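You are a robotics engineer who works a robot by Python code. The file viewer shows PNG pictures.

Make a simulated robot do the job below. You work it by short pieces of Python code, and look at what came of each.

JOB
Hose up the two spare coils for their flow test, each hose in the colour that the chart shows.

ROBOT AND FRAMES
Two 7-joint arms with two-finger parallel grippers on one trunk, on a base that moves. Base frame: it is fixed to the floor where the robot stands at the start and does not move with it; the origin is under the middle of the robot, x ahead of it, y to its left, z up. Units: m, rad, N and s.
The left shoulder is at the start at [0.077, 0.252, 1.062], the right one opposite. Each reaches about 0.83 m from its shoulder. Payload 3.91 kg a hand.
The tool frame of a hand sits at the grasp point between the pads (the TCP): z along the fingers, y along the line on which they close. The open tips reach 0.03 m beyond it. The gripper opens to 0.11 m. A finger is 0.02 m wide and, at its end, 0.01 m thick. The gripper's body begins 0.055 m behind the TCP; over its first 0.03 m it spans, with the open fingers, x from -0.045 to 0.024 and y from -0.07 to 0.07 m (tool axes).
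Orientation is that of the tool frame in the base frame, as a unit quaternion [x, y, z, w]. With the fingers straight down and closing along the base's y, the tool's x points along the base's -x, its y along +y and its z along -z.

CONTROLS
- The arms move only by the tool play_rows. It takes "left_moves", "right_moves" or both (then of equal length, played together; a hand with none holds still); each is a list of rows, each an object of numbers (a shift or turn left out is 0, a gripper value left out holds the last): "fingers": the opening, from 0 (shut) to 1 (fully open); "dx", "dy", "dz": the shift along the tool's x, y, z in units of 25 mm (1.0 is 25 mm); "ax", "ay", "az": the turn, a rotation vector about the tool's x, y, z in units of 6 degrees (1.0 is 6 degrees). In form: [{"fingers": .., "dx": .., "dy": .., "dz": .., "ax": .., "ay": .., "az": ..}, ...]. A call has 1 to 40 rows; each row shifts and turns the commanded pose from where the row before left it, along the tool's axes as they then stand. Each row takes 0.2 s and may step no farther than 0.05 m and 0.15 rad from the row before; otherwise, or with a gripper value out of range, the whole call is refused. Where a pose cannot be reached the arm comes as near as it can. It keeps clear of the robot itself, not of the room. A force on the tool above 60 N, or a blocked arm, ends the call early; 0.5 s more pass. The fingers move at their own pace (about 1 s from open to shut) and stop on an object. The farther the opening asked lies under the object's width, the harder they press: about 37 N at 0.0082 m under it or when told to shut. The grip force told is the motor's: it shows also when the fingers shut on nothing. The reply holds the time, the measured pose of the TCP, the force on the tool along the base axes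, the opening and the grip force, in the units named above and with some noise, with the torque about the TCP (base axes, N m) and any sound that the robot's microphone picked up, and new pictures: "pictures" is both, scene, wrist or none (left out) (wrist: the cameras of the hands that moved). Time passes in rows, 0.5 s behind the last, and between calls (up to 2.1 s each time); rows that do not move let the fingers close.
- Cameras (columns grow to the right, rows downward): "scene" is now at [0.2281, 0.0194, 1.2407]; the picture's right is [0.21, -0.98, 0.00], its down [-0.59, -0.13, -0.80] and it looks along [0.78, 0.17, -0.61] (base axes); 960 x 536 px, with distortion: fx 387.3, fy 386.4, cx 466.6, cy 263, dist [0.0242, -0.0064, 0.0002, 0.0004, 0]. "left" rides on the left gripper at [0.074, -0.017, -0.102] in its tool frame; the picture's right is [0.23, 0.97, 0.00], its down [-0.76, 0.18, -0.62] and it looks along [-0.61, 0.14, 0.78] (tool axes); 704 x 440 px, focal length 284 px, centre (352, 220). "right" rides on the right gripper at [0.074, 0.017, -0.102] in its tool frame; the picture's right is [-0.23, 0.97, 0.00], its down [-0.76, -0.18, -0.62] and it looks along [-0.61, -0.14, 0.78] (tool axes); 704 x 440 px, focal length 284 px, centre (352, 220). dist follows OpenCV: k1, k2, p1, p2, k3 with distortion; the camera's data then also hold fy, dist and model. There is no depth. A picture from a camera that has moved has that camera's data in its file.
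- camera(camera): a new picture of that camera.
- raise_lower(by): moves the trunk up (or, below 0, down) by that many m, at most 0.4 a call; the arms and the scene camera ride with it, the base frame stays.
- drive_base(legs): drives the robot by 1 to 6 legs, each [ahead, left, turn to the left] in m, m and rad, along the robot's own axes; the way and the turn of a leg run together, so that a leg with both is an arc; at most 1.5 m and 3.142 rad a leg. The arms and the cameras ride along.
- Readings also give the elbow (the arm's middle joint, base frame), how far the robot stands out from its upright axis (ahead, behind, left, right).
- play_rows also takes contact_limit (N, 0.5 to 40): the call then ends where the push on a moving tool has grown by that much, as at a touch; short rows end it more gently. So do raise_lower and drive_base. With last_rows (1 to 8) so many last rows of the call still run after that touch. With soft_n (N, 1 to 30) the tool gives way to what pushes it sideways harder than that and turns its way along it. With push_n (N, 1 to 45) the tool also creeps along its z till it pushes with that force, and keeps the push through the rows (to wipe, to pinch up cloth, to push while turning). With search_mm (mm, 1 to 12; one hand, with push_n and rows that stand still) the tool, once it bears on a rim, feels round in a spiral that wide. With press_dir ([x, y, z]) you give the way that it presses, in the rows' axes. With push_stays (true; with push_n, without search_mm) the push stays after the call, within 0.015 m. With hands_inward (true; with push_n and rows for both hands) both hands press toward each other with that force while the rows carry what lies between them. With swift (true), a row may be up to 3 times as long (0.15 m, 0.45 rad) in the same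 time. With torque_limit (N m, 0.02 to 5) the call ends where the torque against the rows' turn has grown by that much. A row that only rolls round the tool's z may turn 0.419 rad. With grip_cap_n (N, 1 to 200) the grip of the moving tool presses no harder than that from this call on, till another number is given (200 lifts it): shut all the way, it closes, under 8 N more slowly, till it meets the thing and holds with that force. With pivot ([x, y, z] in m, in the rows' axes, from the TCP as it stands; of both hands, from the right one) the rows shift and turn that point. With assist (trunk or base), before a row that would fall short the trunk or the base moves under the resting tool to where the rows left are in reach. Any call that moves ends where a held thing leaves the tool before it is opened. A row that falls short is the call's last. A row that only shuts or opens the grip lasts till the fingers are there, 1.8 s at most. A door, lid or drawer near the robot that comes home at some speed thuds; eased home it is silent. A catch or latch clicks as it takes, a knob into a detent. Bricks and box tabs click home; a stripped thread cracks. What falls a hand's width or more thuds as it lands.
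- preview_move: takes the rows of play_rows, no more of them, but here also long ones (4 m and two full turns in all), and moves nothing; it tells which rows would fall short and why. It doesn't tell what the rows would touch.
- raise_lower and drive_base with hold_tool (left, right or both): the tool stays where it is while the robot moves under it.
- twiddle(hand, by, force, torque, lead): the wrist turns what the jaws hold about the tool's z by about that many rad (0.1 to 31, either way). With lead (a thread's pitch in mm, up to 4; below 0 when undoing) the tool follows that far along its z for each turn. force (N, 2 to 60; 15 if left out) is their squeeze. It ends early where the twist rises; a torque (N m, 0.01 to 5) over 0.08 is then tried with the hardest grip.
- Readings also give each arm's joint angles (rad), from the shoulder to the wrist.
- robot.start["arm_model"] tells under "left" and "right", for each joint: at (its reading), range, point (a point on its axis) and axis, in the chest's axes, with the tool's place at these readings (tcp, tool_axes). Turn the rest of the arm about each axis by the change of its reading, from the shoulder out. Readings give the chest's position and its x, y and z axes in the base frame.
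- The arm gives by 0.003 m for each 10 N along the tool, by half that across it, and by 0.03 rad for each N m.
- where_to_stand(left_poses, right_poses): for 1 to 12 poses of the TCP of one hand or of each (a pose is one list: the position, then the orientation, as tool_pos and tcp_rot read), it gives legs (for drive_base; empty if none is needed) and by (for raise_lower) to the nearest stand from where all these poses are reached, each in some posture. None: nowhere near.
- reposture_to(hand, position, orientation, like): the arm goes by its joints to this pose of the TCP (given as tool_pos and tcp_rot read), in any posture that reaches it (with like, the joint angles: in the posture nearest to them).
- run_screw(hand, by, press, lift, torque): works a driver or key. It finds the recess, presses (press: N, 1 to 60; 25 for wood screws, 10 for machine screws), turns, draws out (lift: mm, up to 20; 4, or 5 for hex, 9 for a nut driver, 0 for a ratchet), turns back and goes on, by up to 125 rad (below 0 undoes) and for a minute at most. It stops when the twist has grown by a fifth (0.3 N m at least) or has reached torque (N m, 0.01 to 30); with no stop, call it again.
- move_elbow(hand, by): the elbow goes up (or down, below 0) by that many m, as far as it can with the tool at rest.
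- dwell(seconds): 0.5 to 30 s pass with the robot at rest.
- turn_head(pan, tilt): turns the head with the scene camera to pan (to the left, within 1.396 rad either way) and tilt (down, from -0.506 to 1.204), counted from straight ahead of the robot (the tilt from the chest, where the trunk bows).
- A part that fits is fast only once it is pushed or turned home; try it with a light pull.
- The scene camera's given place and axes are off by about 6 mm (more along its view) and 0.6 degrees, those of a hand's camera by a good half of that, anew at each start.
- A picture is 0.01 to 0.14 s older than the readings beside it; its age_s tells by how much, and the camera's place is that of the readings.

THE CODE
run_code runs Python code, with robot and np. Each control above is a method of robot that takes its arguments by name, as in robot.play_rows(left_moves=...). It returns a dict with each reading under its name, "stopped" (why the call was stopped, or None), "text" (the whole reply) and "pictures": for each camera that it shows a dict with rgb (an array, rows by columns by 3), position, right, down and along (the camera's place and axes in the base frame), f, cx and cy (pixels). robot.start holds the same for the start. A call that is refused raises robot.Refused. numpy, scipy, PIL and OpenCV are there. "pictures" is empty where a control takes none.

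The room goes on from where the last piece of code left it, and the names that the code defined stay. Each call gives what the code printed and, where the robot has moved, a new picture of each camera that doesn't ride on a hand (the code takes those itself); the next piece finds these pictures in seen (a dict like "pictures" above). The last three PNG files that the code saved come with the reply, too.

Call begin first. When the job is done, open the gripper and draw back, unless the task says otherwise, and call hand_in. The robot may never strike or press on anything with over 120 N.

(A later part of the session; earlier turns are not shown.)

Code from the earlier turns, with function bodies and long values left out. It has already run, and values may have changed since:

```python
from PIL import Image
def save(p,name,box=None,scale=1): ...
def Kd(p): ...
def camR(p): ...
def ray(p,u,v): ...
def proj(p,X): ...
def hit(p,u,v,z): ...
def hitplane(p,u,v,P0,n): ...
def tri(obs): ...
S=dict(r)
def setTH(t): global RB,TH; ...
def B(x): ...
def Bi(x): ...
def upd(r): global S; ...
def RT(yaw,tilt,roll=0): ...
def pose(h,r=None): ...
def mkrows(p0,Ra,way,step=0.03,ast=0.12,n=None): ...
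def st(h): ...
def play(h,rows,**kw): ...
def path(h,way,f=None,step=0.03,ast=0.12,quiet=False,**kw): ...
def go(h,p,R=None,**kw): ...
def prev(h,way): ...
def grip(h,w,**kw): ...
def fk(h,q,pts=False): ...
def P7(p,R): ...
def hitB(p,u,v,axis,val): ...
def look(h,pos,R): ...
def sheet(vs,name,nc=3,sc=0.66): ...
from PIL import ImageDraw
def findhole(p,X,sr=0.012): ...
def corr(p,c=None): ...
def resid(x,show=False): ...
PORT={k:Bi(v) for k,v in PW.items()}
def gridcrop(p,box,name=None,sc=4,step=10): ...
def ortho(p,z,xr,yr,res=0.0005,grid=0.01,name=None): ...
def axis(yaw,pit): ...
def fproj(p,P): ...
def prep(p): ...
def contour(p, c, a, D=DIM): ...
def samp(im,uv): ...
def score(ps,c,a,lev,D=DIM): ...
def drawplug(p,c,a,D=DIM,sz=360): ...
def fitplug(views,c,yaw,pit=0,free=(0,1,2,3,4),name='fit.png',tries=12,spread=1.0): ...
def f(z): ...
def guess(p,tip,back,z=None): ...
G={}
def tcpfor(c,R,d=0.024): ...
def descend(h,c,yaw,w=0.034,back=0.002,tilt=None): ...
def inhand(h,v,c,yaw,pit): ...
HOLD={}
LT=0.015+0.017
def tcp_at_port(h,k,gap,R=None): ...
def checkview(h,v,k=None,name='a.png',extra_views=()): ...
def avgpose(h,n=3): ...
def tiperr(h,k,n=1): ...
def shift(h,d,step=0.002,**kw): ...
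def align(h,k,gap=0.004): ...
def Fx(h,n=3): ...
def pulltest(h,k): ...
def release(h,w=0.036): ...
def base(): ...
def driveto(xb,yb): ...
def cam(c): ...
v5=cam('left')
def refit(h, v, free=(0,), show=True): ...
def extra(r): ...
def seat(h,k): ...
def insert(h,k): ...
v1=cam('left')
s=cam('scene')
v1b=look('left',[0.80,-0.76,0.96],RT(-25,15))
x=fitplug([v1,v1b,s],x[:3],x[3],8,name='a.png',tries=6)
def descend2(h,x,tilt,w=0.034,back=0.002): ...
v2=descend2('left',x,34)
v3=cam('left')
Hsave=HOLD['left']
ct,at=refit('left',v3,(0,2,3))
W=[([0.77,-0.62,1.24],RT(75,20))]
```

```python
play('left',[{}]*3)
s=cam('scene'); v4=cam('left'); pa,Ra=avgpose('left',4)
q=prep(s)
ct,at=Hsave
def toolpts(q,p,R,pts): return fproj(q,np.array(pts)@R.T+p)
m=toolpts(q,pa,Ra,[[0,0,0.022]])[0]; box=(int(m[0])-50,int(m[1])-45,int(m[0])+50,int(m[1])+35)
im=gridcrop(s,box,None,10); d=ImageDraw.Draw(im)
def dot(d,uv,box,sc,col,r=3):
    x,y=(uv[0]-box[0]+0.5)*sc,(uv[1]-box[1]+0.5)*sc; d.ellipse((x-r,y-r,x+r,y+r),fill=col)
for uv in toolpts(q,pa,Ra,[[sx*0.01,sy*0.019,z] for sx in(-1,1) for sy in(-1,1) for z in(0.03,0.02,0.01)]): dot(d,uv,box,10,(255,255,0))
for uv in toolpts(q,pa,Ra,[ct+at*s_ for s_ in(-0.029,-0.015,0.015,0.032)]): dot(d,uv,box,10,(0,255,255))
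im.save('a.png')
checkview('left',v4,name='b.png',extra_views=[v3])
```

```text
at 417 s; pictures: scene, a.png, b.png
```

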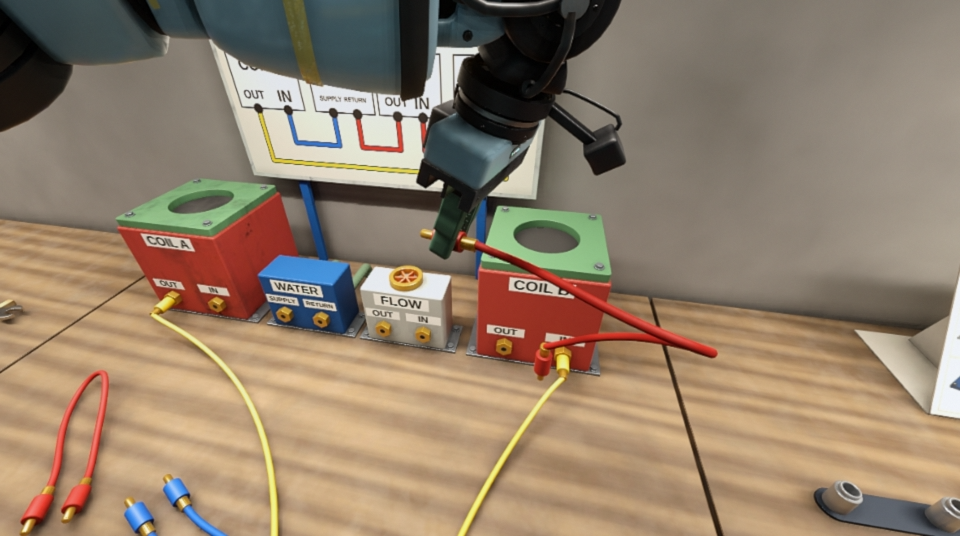

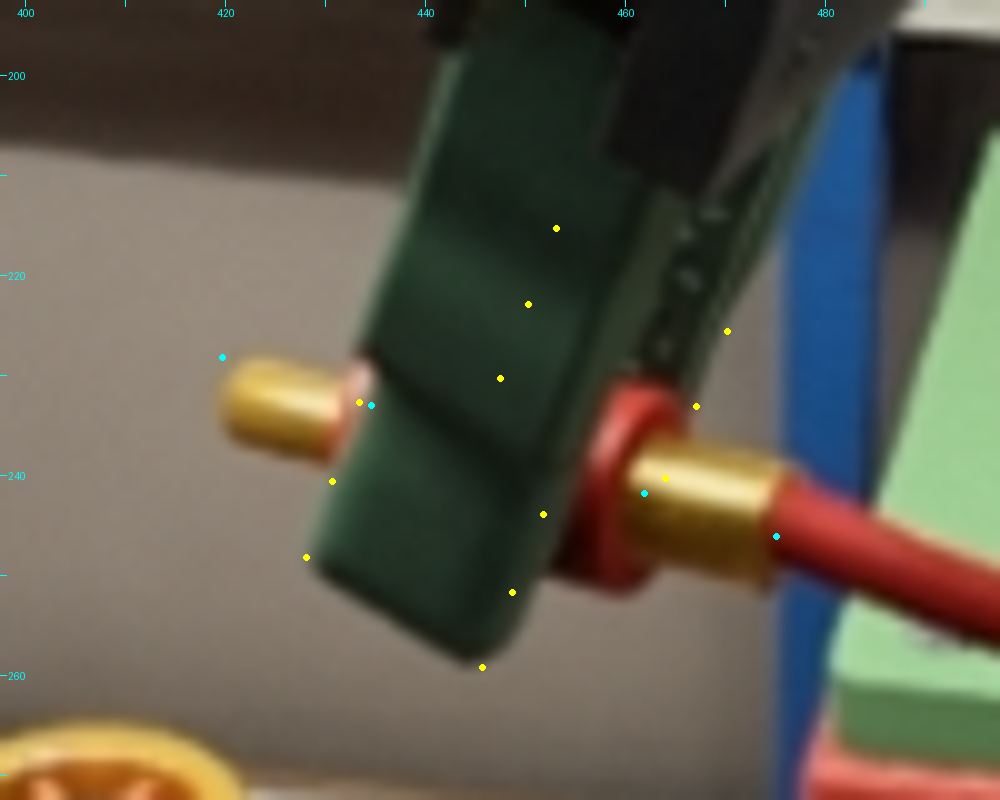

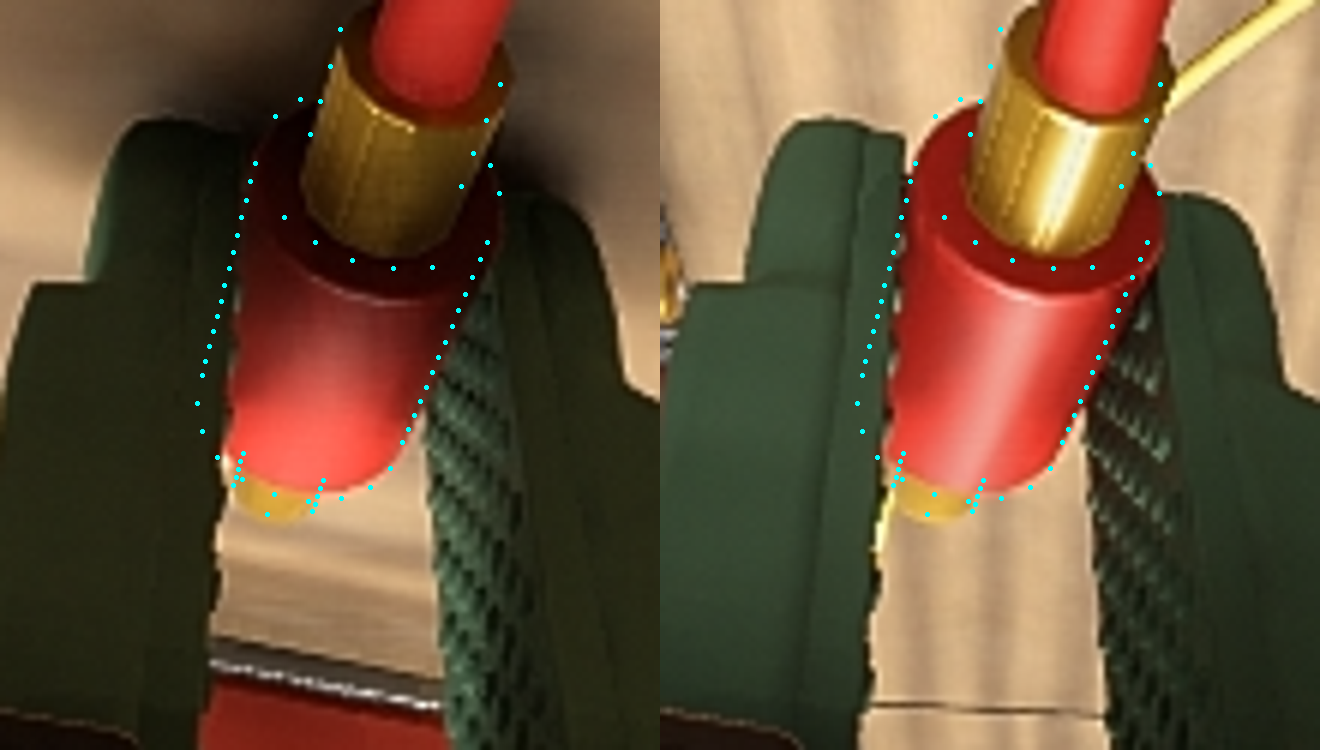

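```python
def sidepose(s,pa,Ra,tip,back):
    q=corr(s); out=[]
    for uv in(tip,back):
        o,w=ray(q,*uv); o=Ra.T@(Bi(o)-pa); w=Ra.T@Bi(w); out.append(o-w*o[1]/w[1])
    a=out[0]-out[1]; L=np.linalg.norm(a); a/=L
    print('tip',out[0],'back',out[1],'len',L,'rel',np.degrees(np.arcsin(a[2])))
    return out[0]-a*LT,a
HOLD['left']=sidepose(s,pa,Ra,(419.5,232.2),(476,243.8)); print(HOLD)
H2=refit('left',v4,(0,3)); H3=refit('left',v4,(1,2,3)); print(H3,np.degrees(np.arcsin(H3[1][2])))
checkview('left',v4,name='b.png')
```

```text
tip [-0.0309  0.      0.0354] back [0.0265 0.     0.0105] len 0.062492749891011494 rel 23.43117060949333
{'left': (array([-0.0015,  0.    ,  0.0226]), array([-0.9175,  0.    ,  0.3976]))}
refit [0.2008 0.5832] -4.777144432067871
refit [0.4334 1.2302 0.5166] -4.844568252563477
(array([-0.0017,  0.0005,  0.0222]), array([-0.927,  0.   ,  0.375])) 22.021510970862618
at 417 s; pictures: b.png
```

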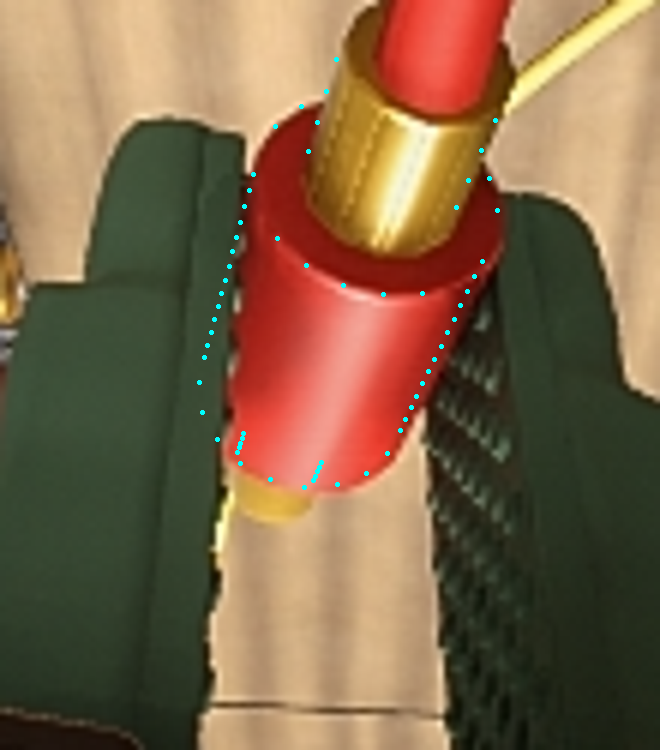

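```python
a_=np.radians(22.8); HOLD['left']=(np.array([-0.0016,0,0.0224]),np.array([-np.cos(a_),0,np.sin(a_)]))
def Rins(h): return RT(0,np.degrees(np.arcsin(HOLD[h][1][2])))
r=upd(robot.turn_head(pan=0.2,tilt=0.85))
R=Rins('left')
W=[([0.82,-0.52,1.2],RT(20,22)),([0.92,-0.49,1.16],R)]
prev('left',W); path('left',W,step=0.012,ast=0.05); play('left',[{}]*5)
W=[([0.74,-0.82,1.02],RT(45,30))]
prev('right',W); path('right',W,f=0.11,step=0.02)
vr=cam('right'); save(vr,'a.png',scale=1.5)
```

```text
every row is in reach
left p [ 0.9191 -0.4888  1.1602] yaw 0.1 tilt 22.9 roll -0.2 F [-1.  -0.3 -1.4] w 0.0184 36.8 q [2.217, 0.6, -1.834, 1.429, -1.55, 1.295, -2.307] stop None
every row is in reach
right p [ 0.7413 -0.822   1.0205] yaw 45.0 tilt 30.1 roll -0.1 F [ 0.4 -0.1 -0.1] w 0.1097 0.2 q [1.805, 0.824, -1.646, 2.189, -1.979, 1.073, -2.466] stop None
at 430 s; pictures: scene, a.png
```

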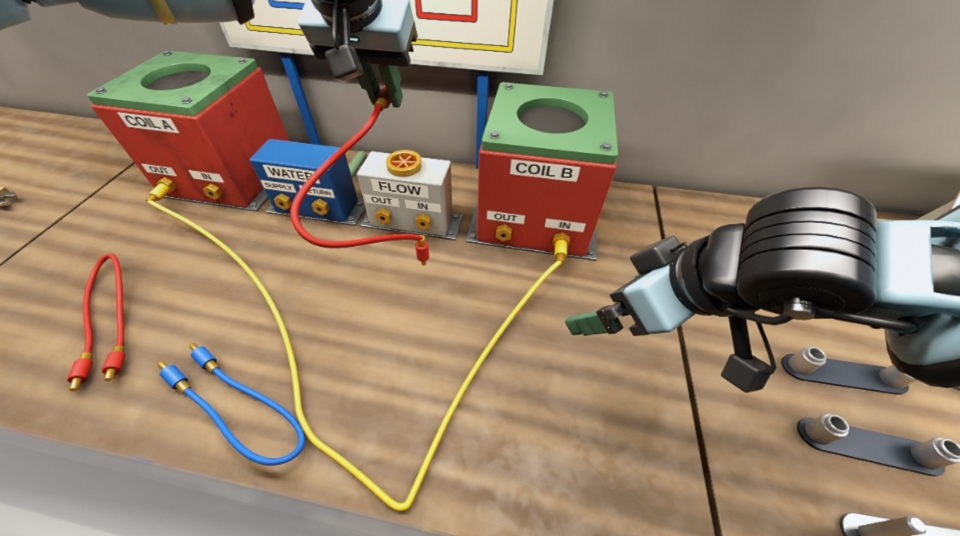

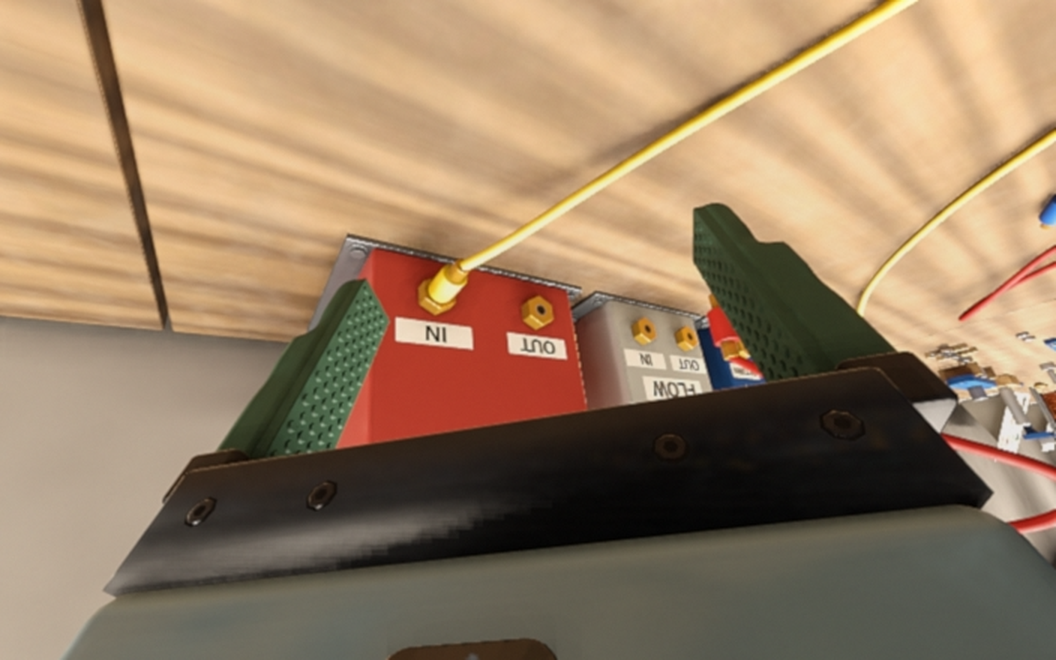

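```python
s=cam('scene')
X,e=tri([(corr(s),423,265),(corr(vr),713/1.5,296/1.5)]); print(Bi(X),e)
X,e=tri([(corr(s),422,238),(corr(vr),734/1.5,356/1.5)]); print(Bi(X),e)
```

```text
[ 0.8289 -0.5494  0.9204] [0.0018, 0.0018]
[ 0.8276 -0.5524  0.9798] [0.001, 0.001]
at 430 s; pictures: none, as the robot has not moved
```

```python
W=[([0.972,-0.52,1.13],R),([0.972,-0.52,1.088],R)]
prev('left',W); path('left',W,step=0.006); a=cam('scene')
path('left',[([0.90,-0.52,1.055],R)],step=0.006); b=cam('scene')
path('left',[([0.865,-0.52,1.0],R)],step=0.006); c_=cam('scene')
sheet([Image.fromarray(np.array(v['rgb']).astype(np.uint8)).crop((250,60,610,420)) for v in(a,b,c_)],'a.png',3,1.3)
```

```text
every row is in reach
left p [ 0.9721 -0.5202  1.0881] yaw 0.1 tilt 22.7 roll -0.2 F [-0.   1.2 -1.1] w 0.0184 36.8 q [2.063, 0.424, -1.84, 1.166, -1.595, 1.189, -2.367] stop None
left p [ 0.9001 -0.5202  1.0548] yaw 0.1 tilt 22.7 roll -0.2 F [ 0.1  0.2 -0.9] w 0.0184 37.0 q [2.079, 0.583, -1.908, 1.567, -1.716, 1.148, -2.096] stop None
left p [ 0.8648 -0.521   1.0002] yaw 0.2 tilt 22.9 roll -0.1 F [ 0.3  0.6 -0.9] w 0.0184 36.2 q [2.011, 0.63, -1.957, 1.717, -1.861, 1.094, -1.941] stop None
at 440 s; pictures: scene, a.png
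```

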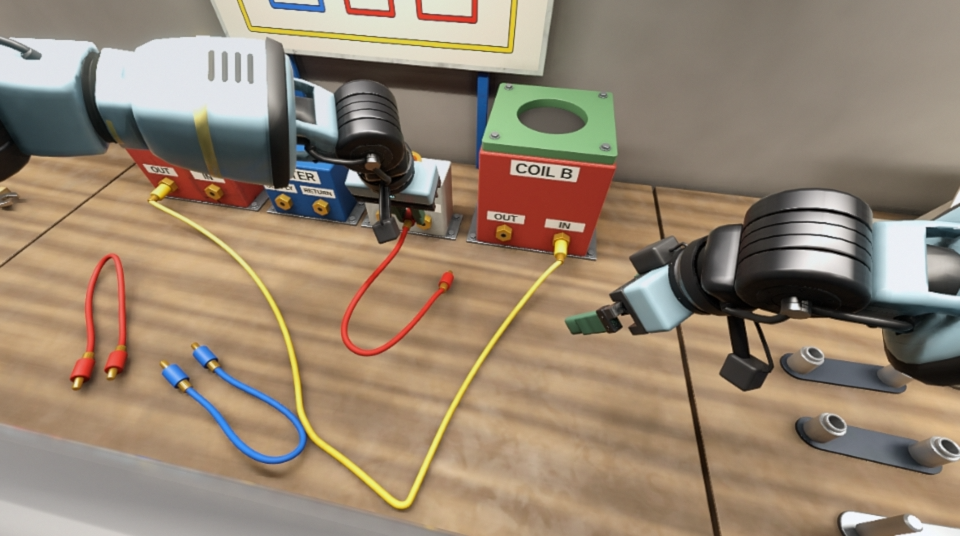

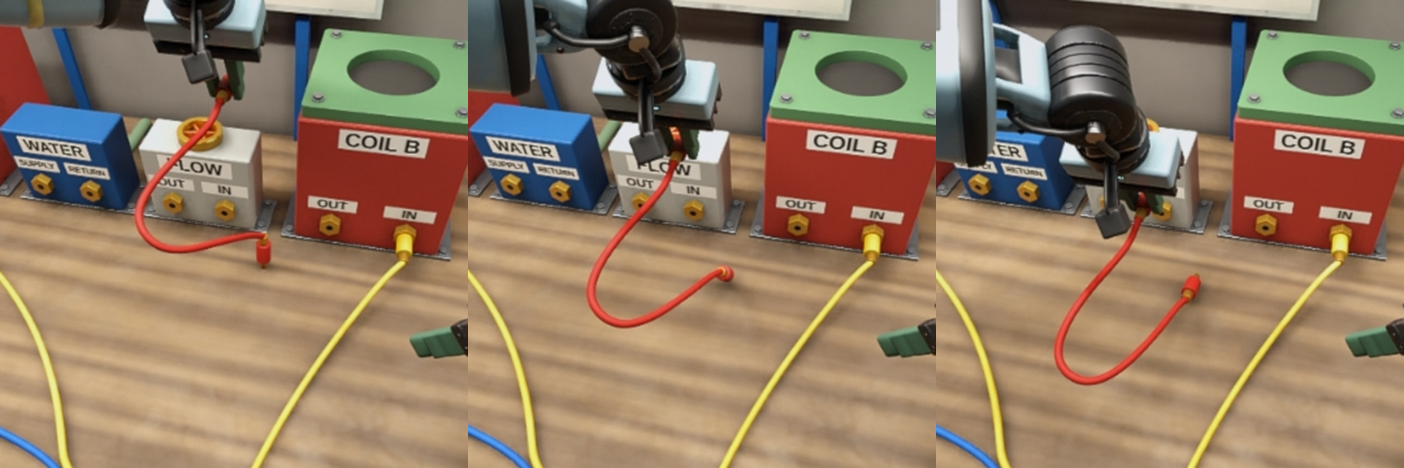

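```python
t=tcp_at_port('left','fi',0.02,R); print(t)
path('left',[([0.85,-0.517,0.95],R),(t,R)],step=0.006); play('left',[{}]*2)
v5=cam('left'); checkview('left',v5,'fi')
```

```text
[ 0.8715 -0.5165  0.9253]
left p [ 0.8709 -0.515   0.9241] yaw -0.4 tilt 22.9 roll 0.6 F [-0.8 -0.6 -0.4] w 0.0184 37.0 q [1.894, 0.592, -2.019, 1.634, -1.972, 0.979, -1.913] stop None
tip - port [-0.0203  0.0014 -0.0016]
at 444 s; pictures: scene, a.png
```

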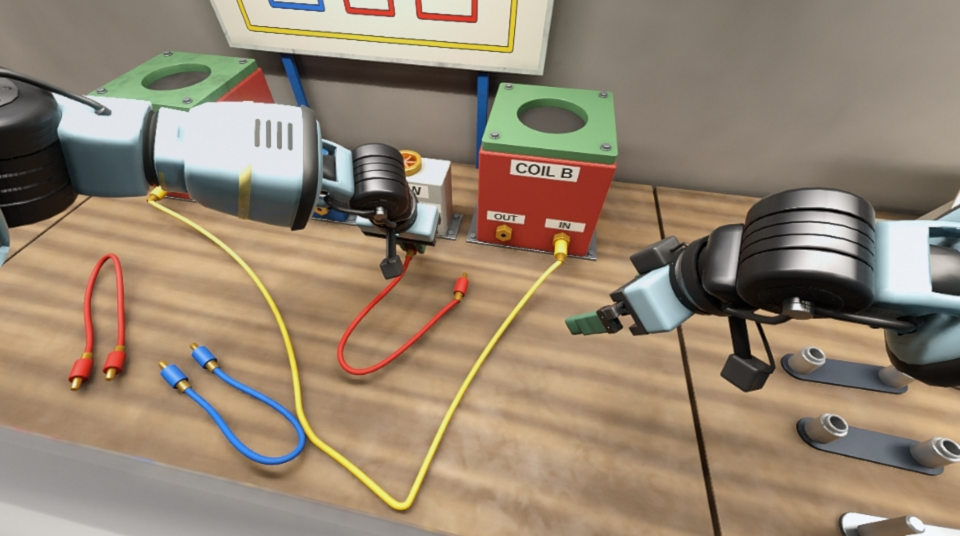

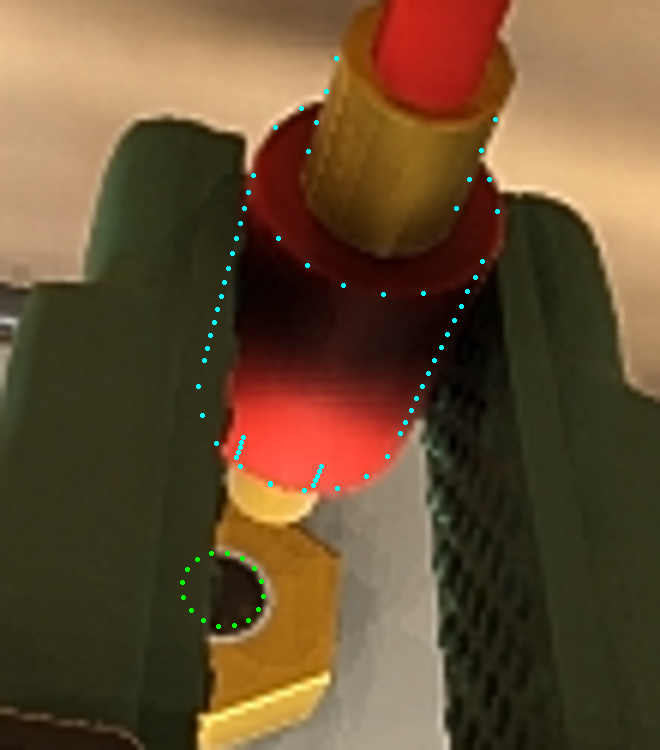

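```python
PORT['fi'][2]=0.906; PORT['bo'][2]=0.906
ok=insert('left','fi')
if ok: pulltest('left','fi')
v6=cam('left'); checkview('left',v6,'fi')
```

```text
aligned [-0.0035 -0.0014  0.0005]
first stop [ 0.0122  0.0007 -0.0004] [-4.4  2.2  0.5]
[ 0.0135  0.0001 -0.0021] [-10.6   2.7   0.5] 0.0184
[ 0.0153 -0.0002 -0.0025] [-14.5   2.5   1. ] 0.0184
  >> heard: snap
[ 0.0187  0.0008 -0.0015] [-12.4   2.9   0.7] 0.0184
seated [ 0.0193  0.0009 -0.0015] [-13.6   1.4   2.1]
pull [ 5.8  2.6 -2.5] [ 0.0192  0.001  -0.0013]
tip - port [ 0.02   -0.0004 -0.0016]
at 467 s; pictures: scene, a.png
```

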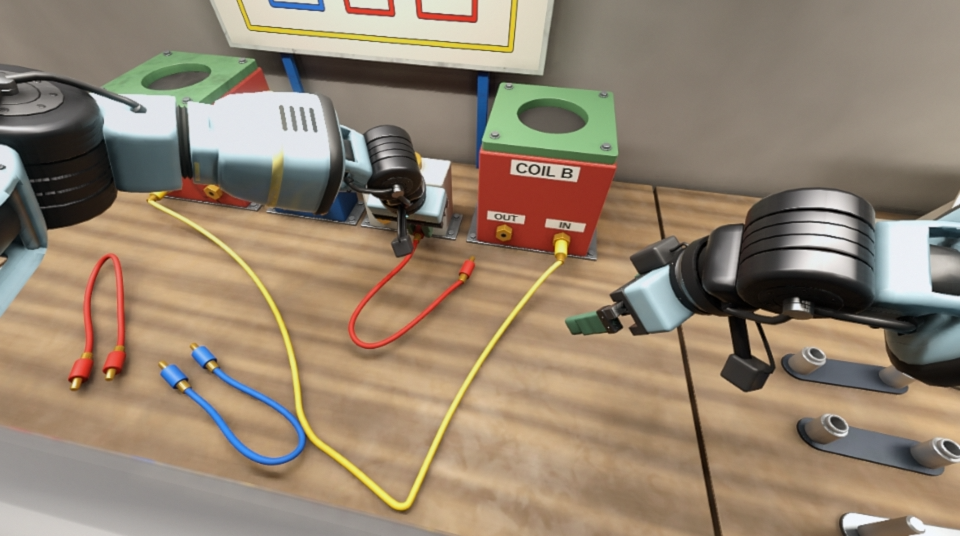

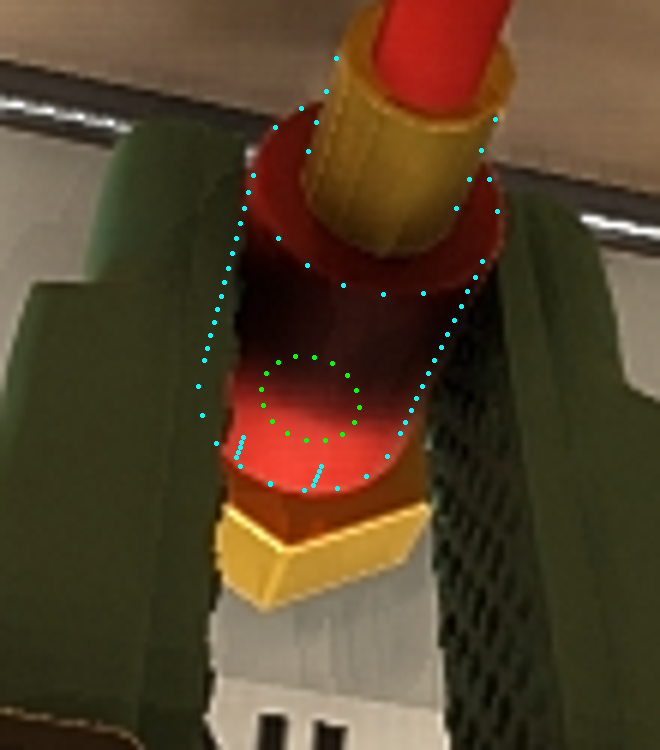

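```python
release('left')
go('right',[0.66,-1.0,1.12],RT(10,10),step=0.03,quiet=True)
s=cam('scene')
c,yaw=guess(s,(472,257),(462,283),0.872); x=fitplug([s],c,yaw,free=(0,1,3),name='c.png',tries=4)
R=RT(x[3],25)
W=[(tcpfor(x[:3],R)+[-0.005,0,0.07],R)]
prev('left',W); path('left',W,f=0.04,step=0.015); play('left',[{}]*2)
v1=cam('left'); save(v1,'a.png',scale=1.5)
x=fitplug([v1,s],x[:3],x[3],5,name='b.png',tries=6)
```

```text
left p [ 0.9104 -0.5174  0.9239] yaw -0.2 tilt 23.0 roll 0.0 F [-0.1  0.6  0.9] w 0.0359 0.2 q [1.864, 0.525, -1.984, 1.45, -1.888, 0.955, -2.042] stop None
left p [ 0.869  -0.5172  1.0347] yaw -0.1 tilt 23.1 roll 0.1 F [ 0.3 -0.1 -0.3] w 0.0359 0.0 q [2.079, 0.641, -1.934, 1.714, -1.789, 1.138, -1.997] stop None
plug c [ 0.8726 -0.6104  0.872 ] yaw -9.5 pitch 0.0 score [5.12, 5.12, 5.12, 5.12]
every row is in reach
left p [ 0.8592 -0.6087  0.962 ] yaw -9.4 tilt 24.8 roll 0.1 F [-0.1 -0.9 -1. ] w 0.0405 0.0 q [1.943, 0.442, -1.967, 1.67, -1.953, 1.025, -1.909] stop None
plug c [ 0.8731 -0.6102  0.8709] yaw -9.6 pitch 1.1 score [5.28, 5.28, 5.28, 5.28]
at 475 s; pictures: scene, c.png, a.png, b.png
```

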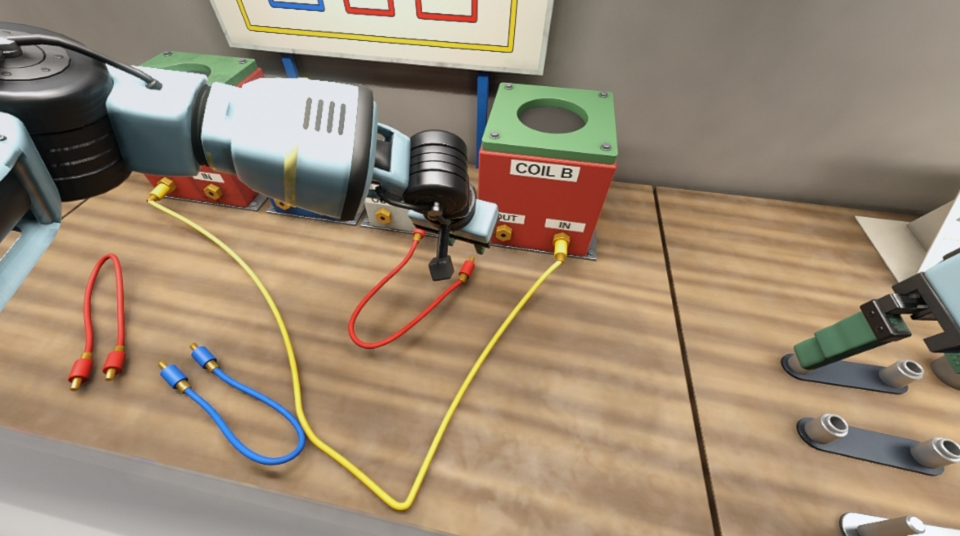

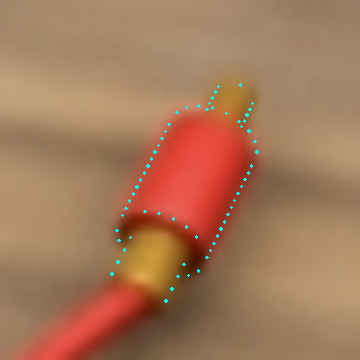

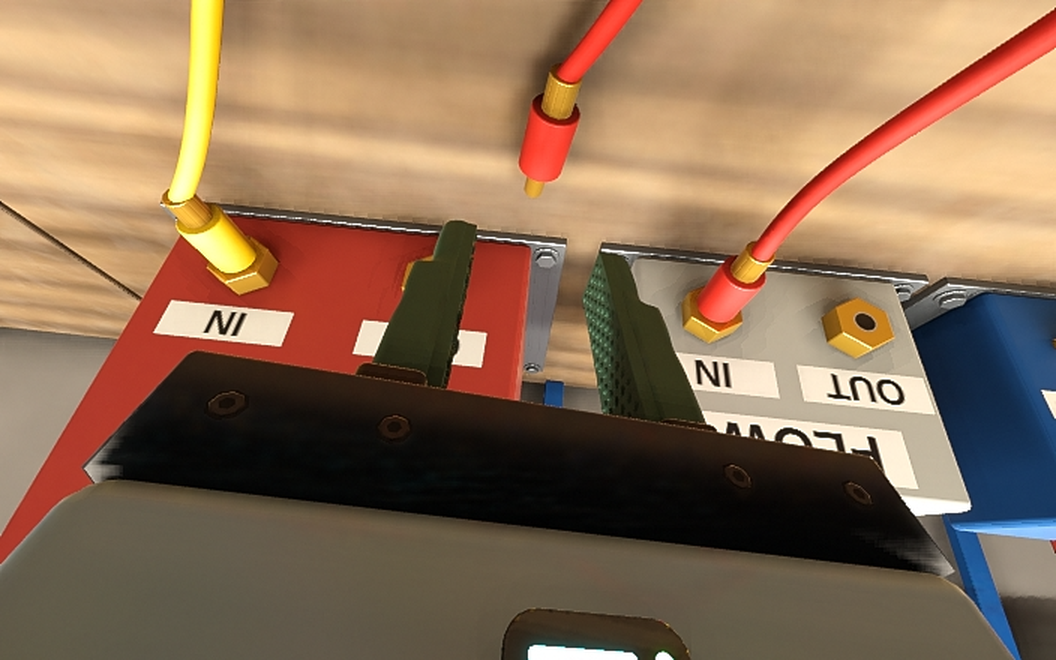

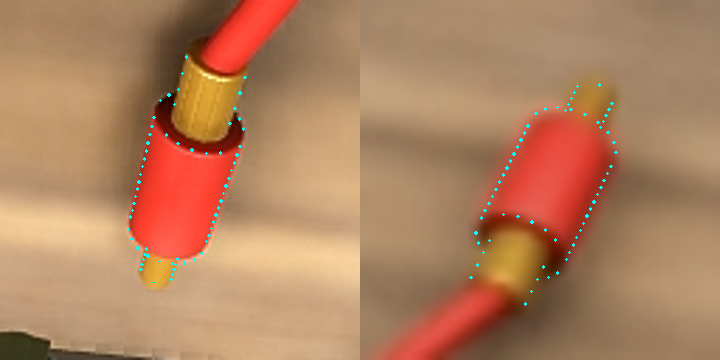

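```python
x[2]=0.8705; x[4]=0
v2=descend2('left',x,20)
grip('left',0); v3=cam('left')
HOLD['left']=inhand('left',v3,x[:3],x[3],0); print(HOLD)
p,R=pose('left'); R1=Rins('left'); t=tcp_at_port('left','bo',0.02,R1)
path('left',[(p+[-0.005,0,0.035],R),(t,R1)],step=0.006,ast=0.05); play('left',[{}]*2)
v5=cam('left')
H=refit('left',v5,(0,2,3)); print(H,np.degrees(np.arcsin(H[1][2])))
HOLD['left']=refit('left',v5,(0,3))
checkview('left',v5,'bo',extra_views=[v3])
```

```text
>> stopped in row 16 (left hand): the force on the tool changed by as much as was asked; the commanded pose now lies on the row's line, as far along as the tool got
touch z 0.8923 expected 0.892110980056834
left p [ 0.8638 -0.609   0.8932] yaw -9.5 tilt 20.0 roll -0.3 F [ 0.7 -0.1  0. ] w 0.0344 0.0 q [1.812, 0.379, -1.988, 1.504, -1.923, 0.962, -1.998] stop None
left p [ 0.8639 -0.6067  0.8921] yaw -9.6 tilt 20.0 roll -0.3 F [-0.3 -0.1  0.3] w 0.0184 37.2 q [1.81, 0.379, -1.988, 1.504, -1.923, 0.96, -1.998] stop None
{'left': (array([-0.0007,  0.    ,  0.024 ]), array([-0.9397,  0.    ,  0.3421]))}
left p [ 0.8719 -0.665   0.9288] yaw -0.3 tilt 20.1 roll 0.3 F [ 0.4 -0.  -0.6] w 0.0184 37.4 q [1.843, 0.213, -1.93, 1.393, -1.869, 1.107, -1.831] stop None
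refit [3.1956 6.4651 0.4312] -3.800950050354004
(array([-0.0037,  0.0004,  0.0251]), array([-0.9759,  0.    ,  0.2181])) 12.598547540966196
refit [3.3005 0.4012] -3.6056060791015625
tip - port [-0.0164 -0.0009 -0.0014]
at 486 s; pictures: scene, a.png
```

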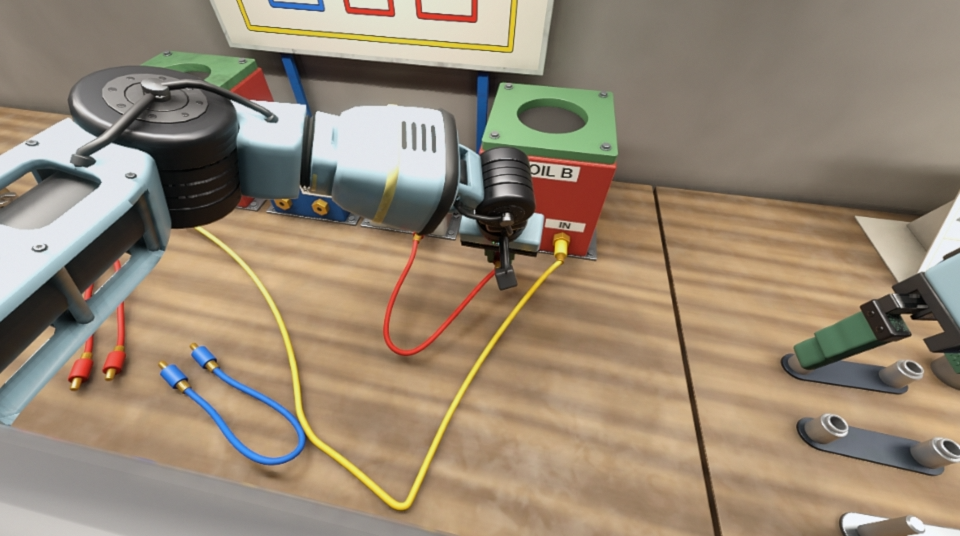

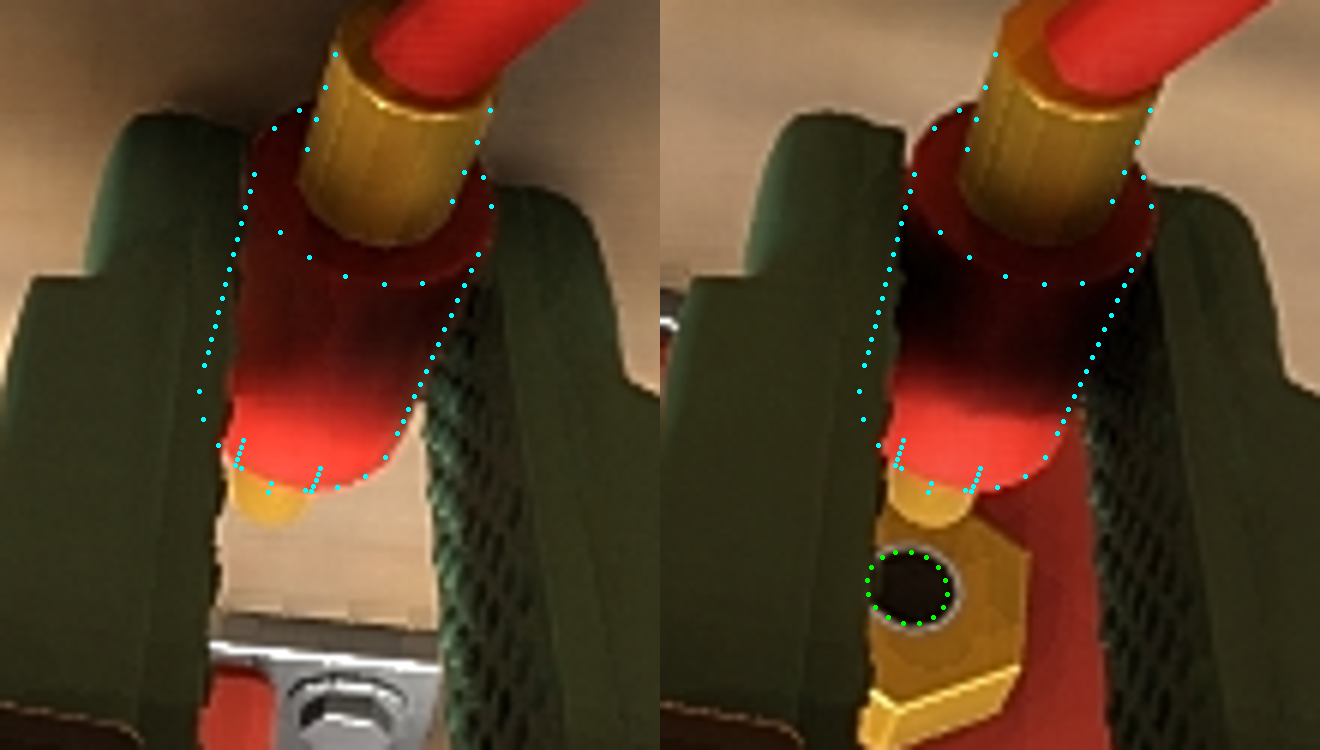

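```python
ok=insert('left','bo')
if ok: pulltest('left','bo')
v6=cam('left'); checkview('left',v6,'bo')
```

```text
aligned [-0.0046 -0.     -0.0002]
  >> stopped in row 13 (left hand): the force on the tool changed by as much as was asked; the commanded pose now lies on the row's line, as far along as the tool got
first stop [ 0.004  -0.0011 -0.0013] [-3.4  0.9 -0.5]
[ 0.0041 -0.001  -0.0013] [-6.7  0.8  0.5] 0.0184
[ 0.0041 -0.0011 -0.0014] [-18.4   3.6   1.7] 0.0184
[ 0.0042 -0.0013 -0.0015] [-23.2   3.3   3. ] 0.0184
[ 0.0043 -0.002   0.0006] [-28.8   3.7   3.3] 0.0184
tip - port [ 0.0042 -0.0012 -0.0012]
at 496 s; pictures: scene, a.png
```

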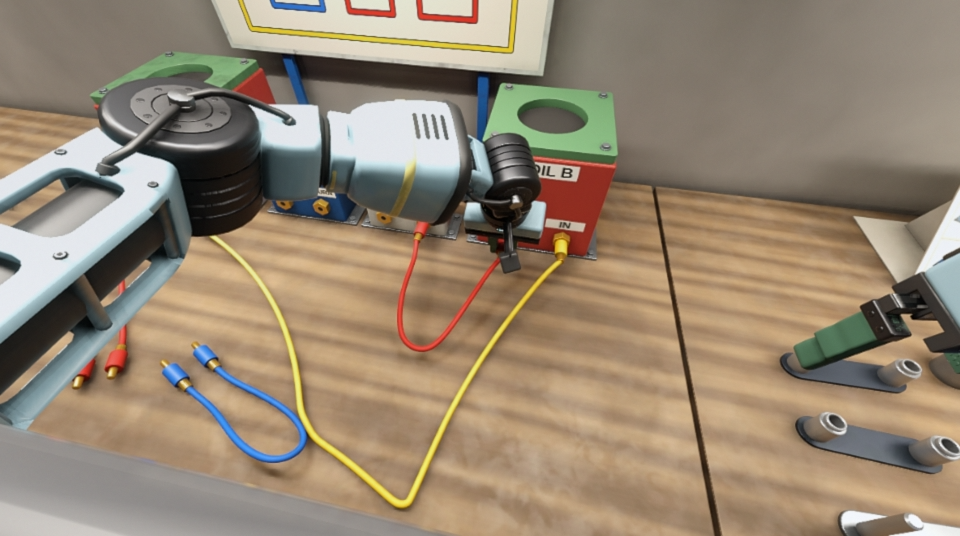

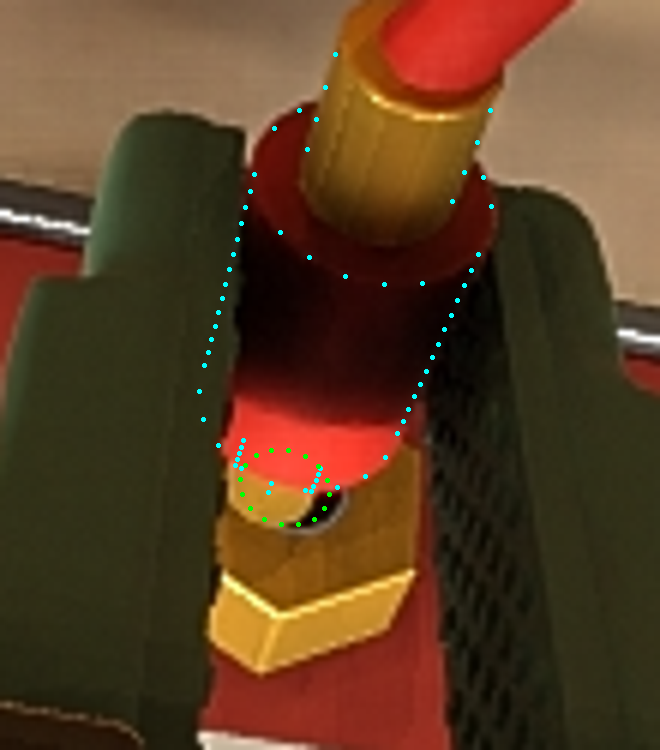

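```python
shift('left',[-0.0125,0,0],0.002); print(tiperr('left','bo',3),Fx('left'))
e=tiperr('left','bo',3)
shift('left',[0.0015-e[0],0.0013-e[1],-0.0008-e[2]],0.001); print(tiperr('left','bo',3),Fx('left'))
v6=cam('left'); checkview('left',v6,'bo')
```

```text
[ 0.0045 -0.0016  0.0008] [-2.9133 -0.5766 -0.7   ]
[0.0004 0.0008 0.    ] [-0.1113 -0.1662 -1.5   ]
tip - port [ 0.0011  0.0011 -0.0015]
at 503 s; pictures: scene, a.png
```

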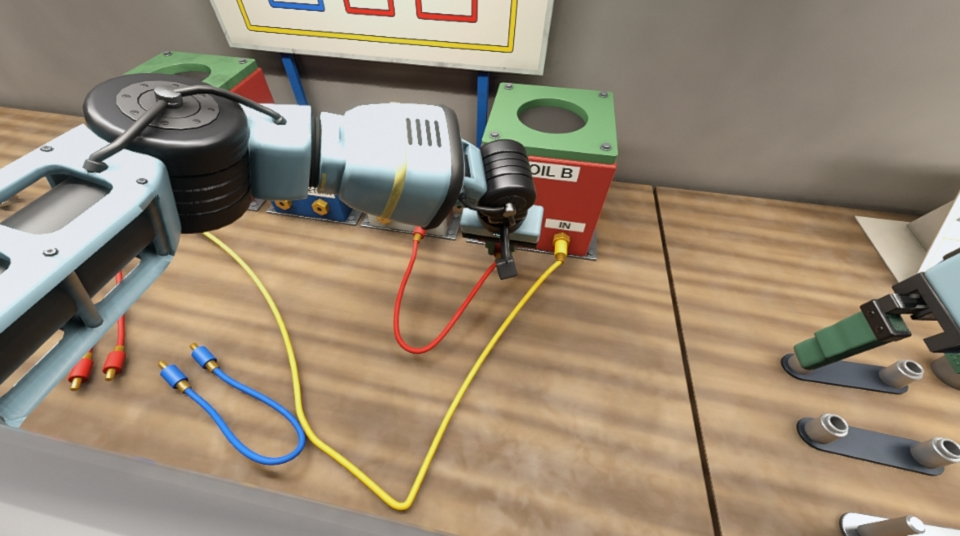

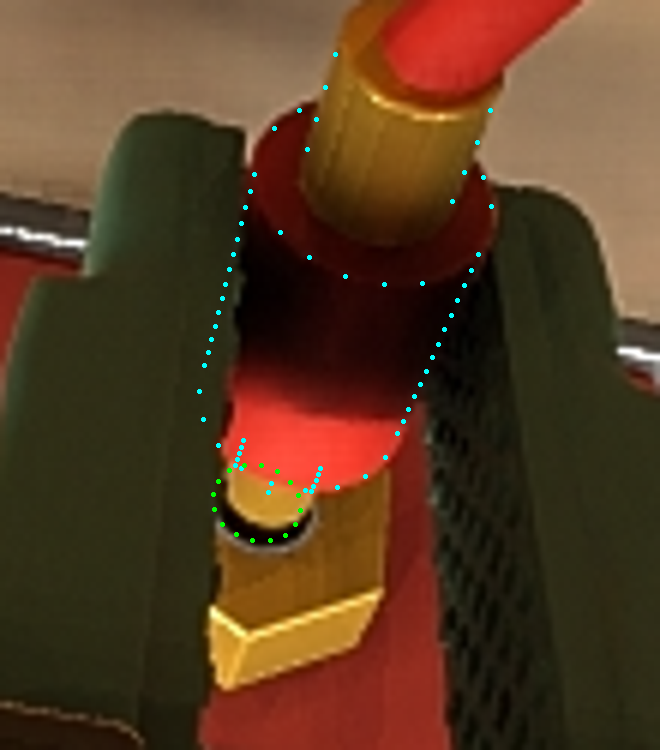

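```python
r=shift('left',[0.013,0,0],0.001,contact_limit=8)
e=tiperr('left','bo',2); print(e,Bi(S['left_wrist_force']))
if e[0]>0.007:
    ok=seat('left','bo')
    if ok: pulltest('left','bo')
v6=cam('left'); checkview('left',v6,'bo')
```

```text
[ 0.0114  0.0013 -0.0016] [-4.1626 -1.1843 -0.6   ]
[ 0.0142  0.0013 -0.0003] [-7.3 -0.8  1.5] 0.0184
[ 0.0145  0.0006 -0.0027] [-12.4   0.9   1. ] 0.0184
  >> heard: snap
[ 0.0186  0.0006 -0.0014] [-12.8   1.1   1.4] 0.0184
seated [ 0.0186  0.0006 -0.0014] [-11.1   0.5   0.3]
pull [ 8.6 -4.  -0.6] [ 0.0177  0.0013 -0.0016]
tip - port [ 0.0191  0.0012 -0.0015]
at 519 s; pictures: scene, a.png
```

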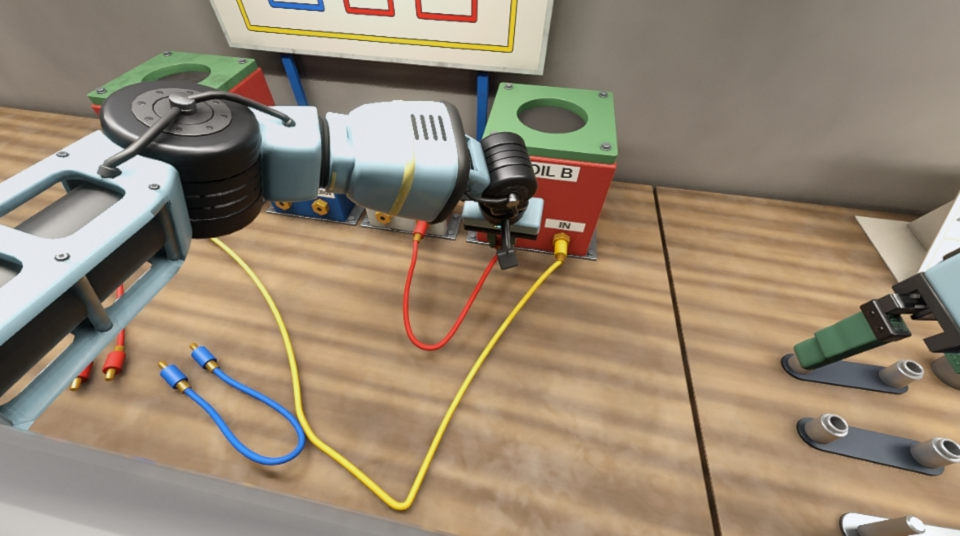

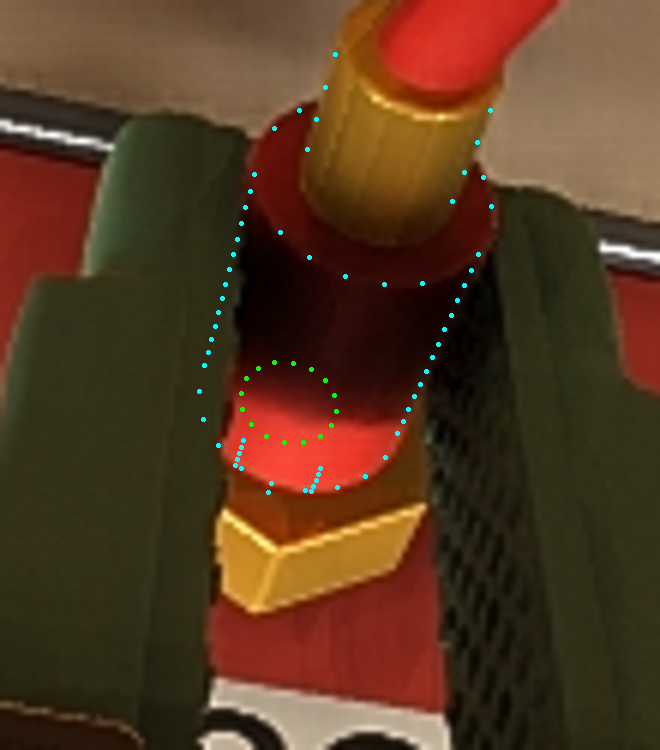

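```python
release('left')
go('left',[0.72,-0.35,1.13],RT(20,10),quiet=True)
driveto(0.305,-0.40)
r=upd(robot.turn_head(pan=0.15,tilt=0.9))
s=cam('scene'); ortho(s,0.872,(0.47,1.0),(-0.85,0.1),0.001,0.05,'b.png');
G['r2']=fitplug([s],G['r2'][:3],G['r2'][3],free=(0,1,3),name='c.png',tries=4)
x=G['r2']; R=RT(x[3]+360,28)
W=[([0.68,-0.10,1.08],RT(115,10)),(tcpfor(x[:3],R)+[0,0,0.07],R)]
prev('left',W)
```

```text
left p [ 0.9066 -0.6612  0.9258] yaw -0.0 tilt 20.4 roll 0.1 F [ 1.2 -1.1  1.3] w 0.0357 0.1 q [1.812, 0.169, -1.906, 1.213, -1.827, 1.082, -1.963] stop None
left p [ 0.8674 -0.6628  1.0376] yaw -0.0 tilt 20.4 roll 0.1 F [ 0.5 -0.3  0. ] w 0.0357 0.0 q [2.009, 0.272, -1.82, 1.494, -1.74, 1.262, -1.868] stop None
base [ 0.3007 -0.3964  0.001 ] None
plug c [ 0.6023 -0.1529  0.872 ] yaw -145.8 pitch 0.0 score [5.24, 5.23, 5.23, 5.23]
every row is in reach
at 530 s; pictures: scene, b.png, c.png
```

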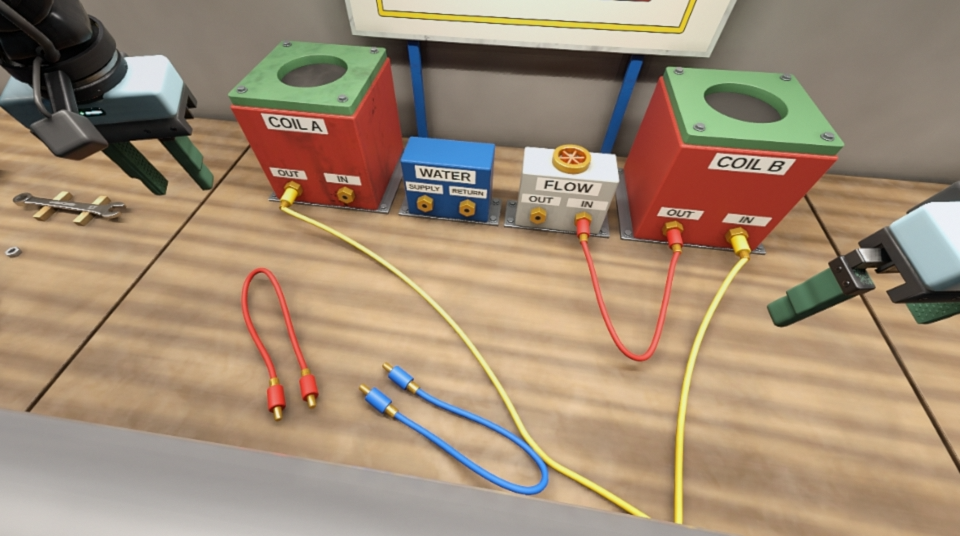

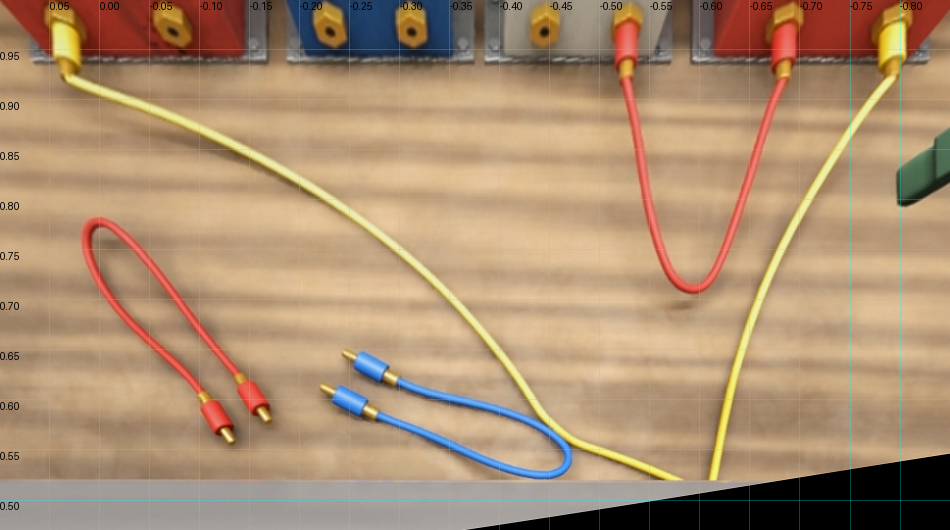

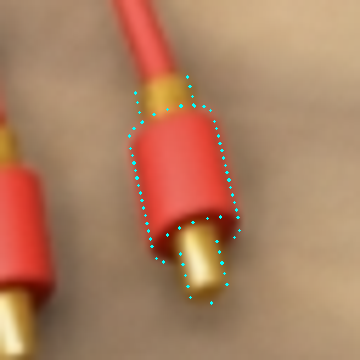

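```python
vs1=look('left',[0.66,-0.20,0.97],RT(125,22)); st('left')
go('left',[0.63,-0.15,0.99],RT(170,22),f=0.04,quiet=True)
v1=look('left',tcpfor(x[:3],R)+[0,0,0.07],R); st('left')
sheet([vs1,v1],'a.png',2,1)
x=fitplug([vs1,v1,s],x[:3],x[3],8,name='b.png',tries=6)
```

```text
left p [ 0.6593 -0.2005  0.9705] yaw 124.7 tilt 22.2 roll -0.0 F [-0.3  0.4 -0.4] w 0.0357 0.0 q [1.943, 0.607, -1.936, 2.026, -1.47, 1.609, 0.424] stop None
left p [ 0.611  -0.1451  0.9618] yaw -145.9 tilt 28.3 roll -0.2 F [-1.3  0.6  0. ] w 0.0408 0.0 q [1.897, 1.103, -1.946, 2.124, -1.211, 1.29, 1.487] stop None
plug c [ 0.6011 -0.1523  0.8721] yaw -143.2 pitch 15.5 score [4.92, 4.92, 4.92, 4.92]
at 538 s; pictures: scene, a.png, b.png
```

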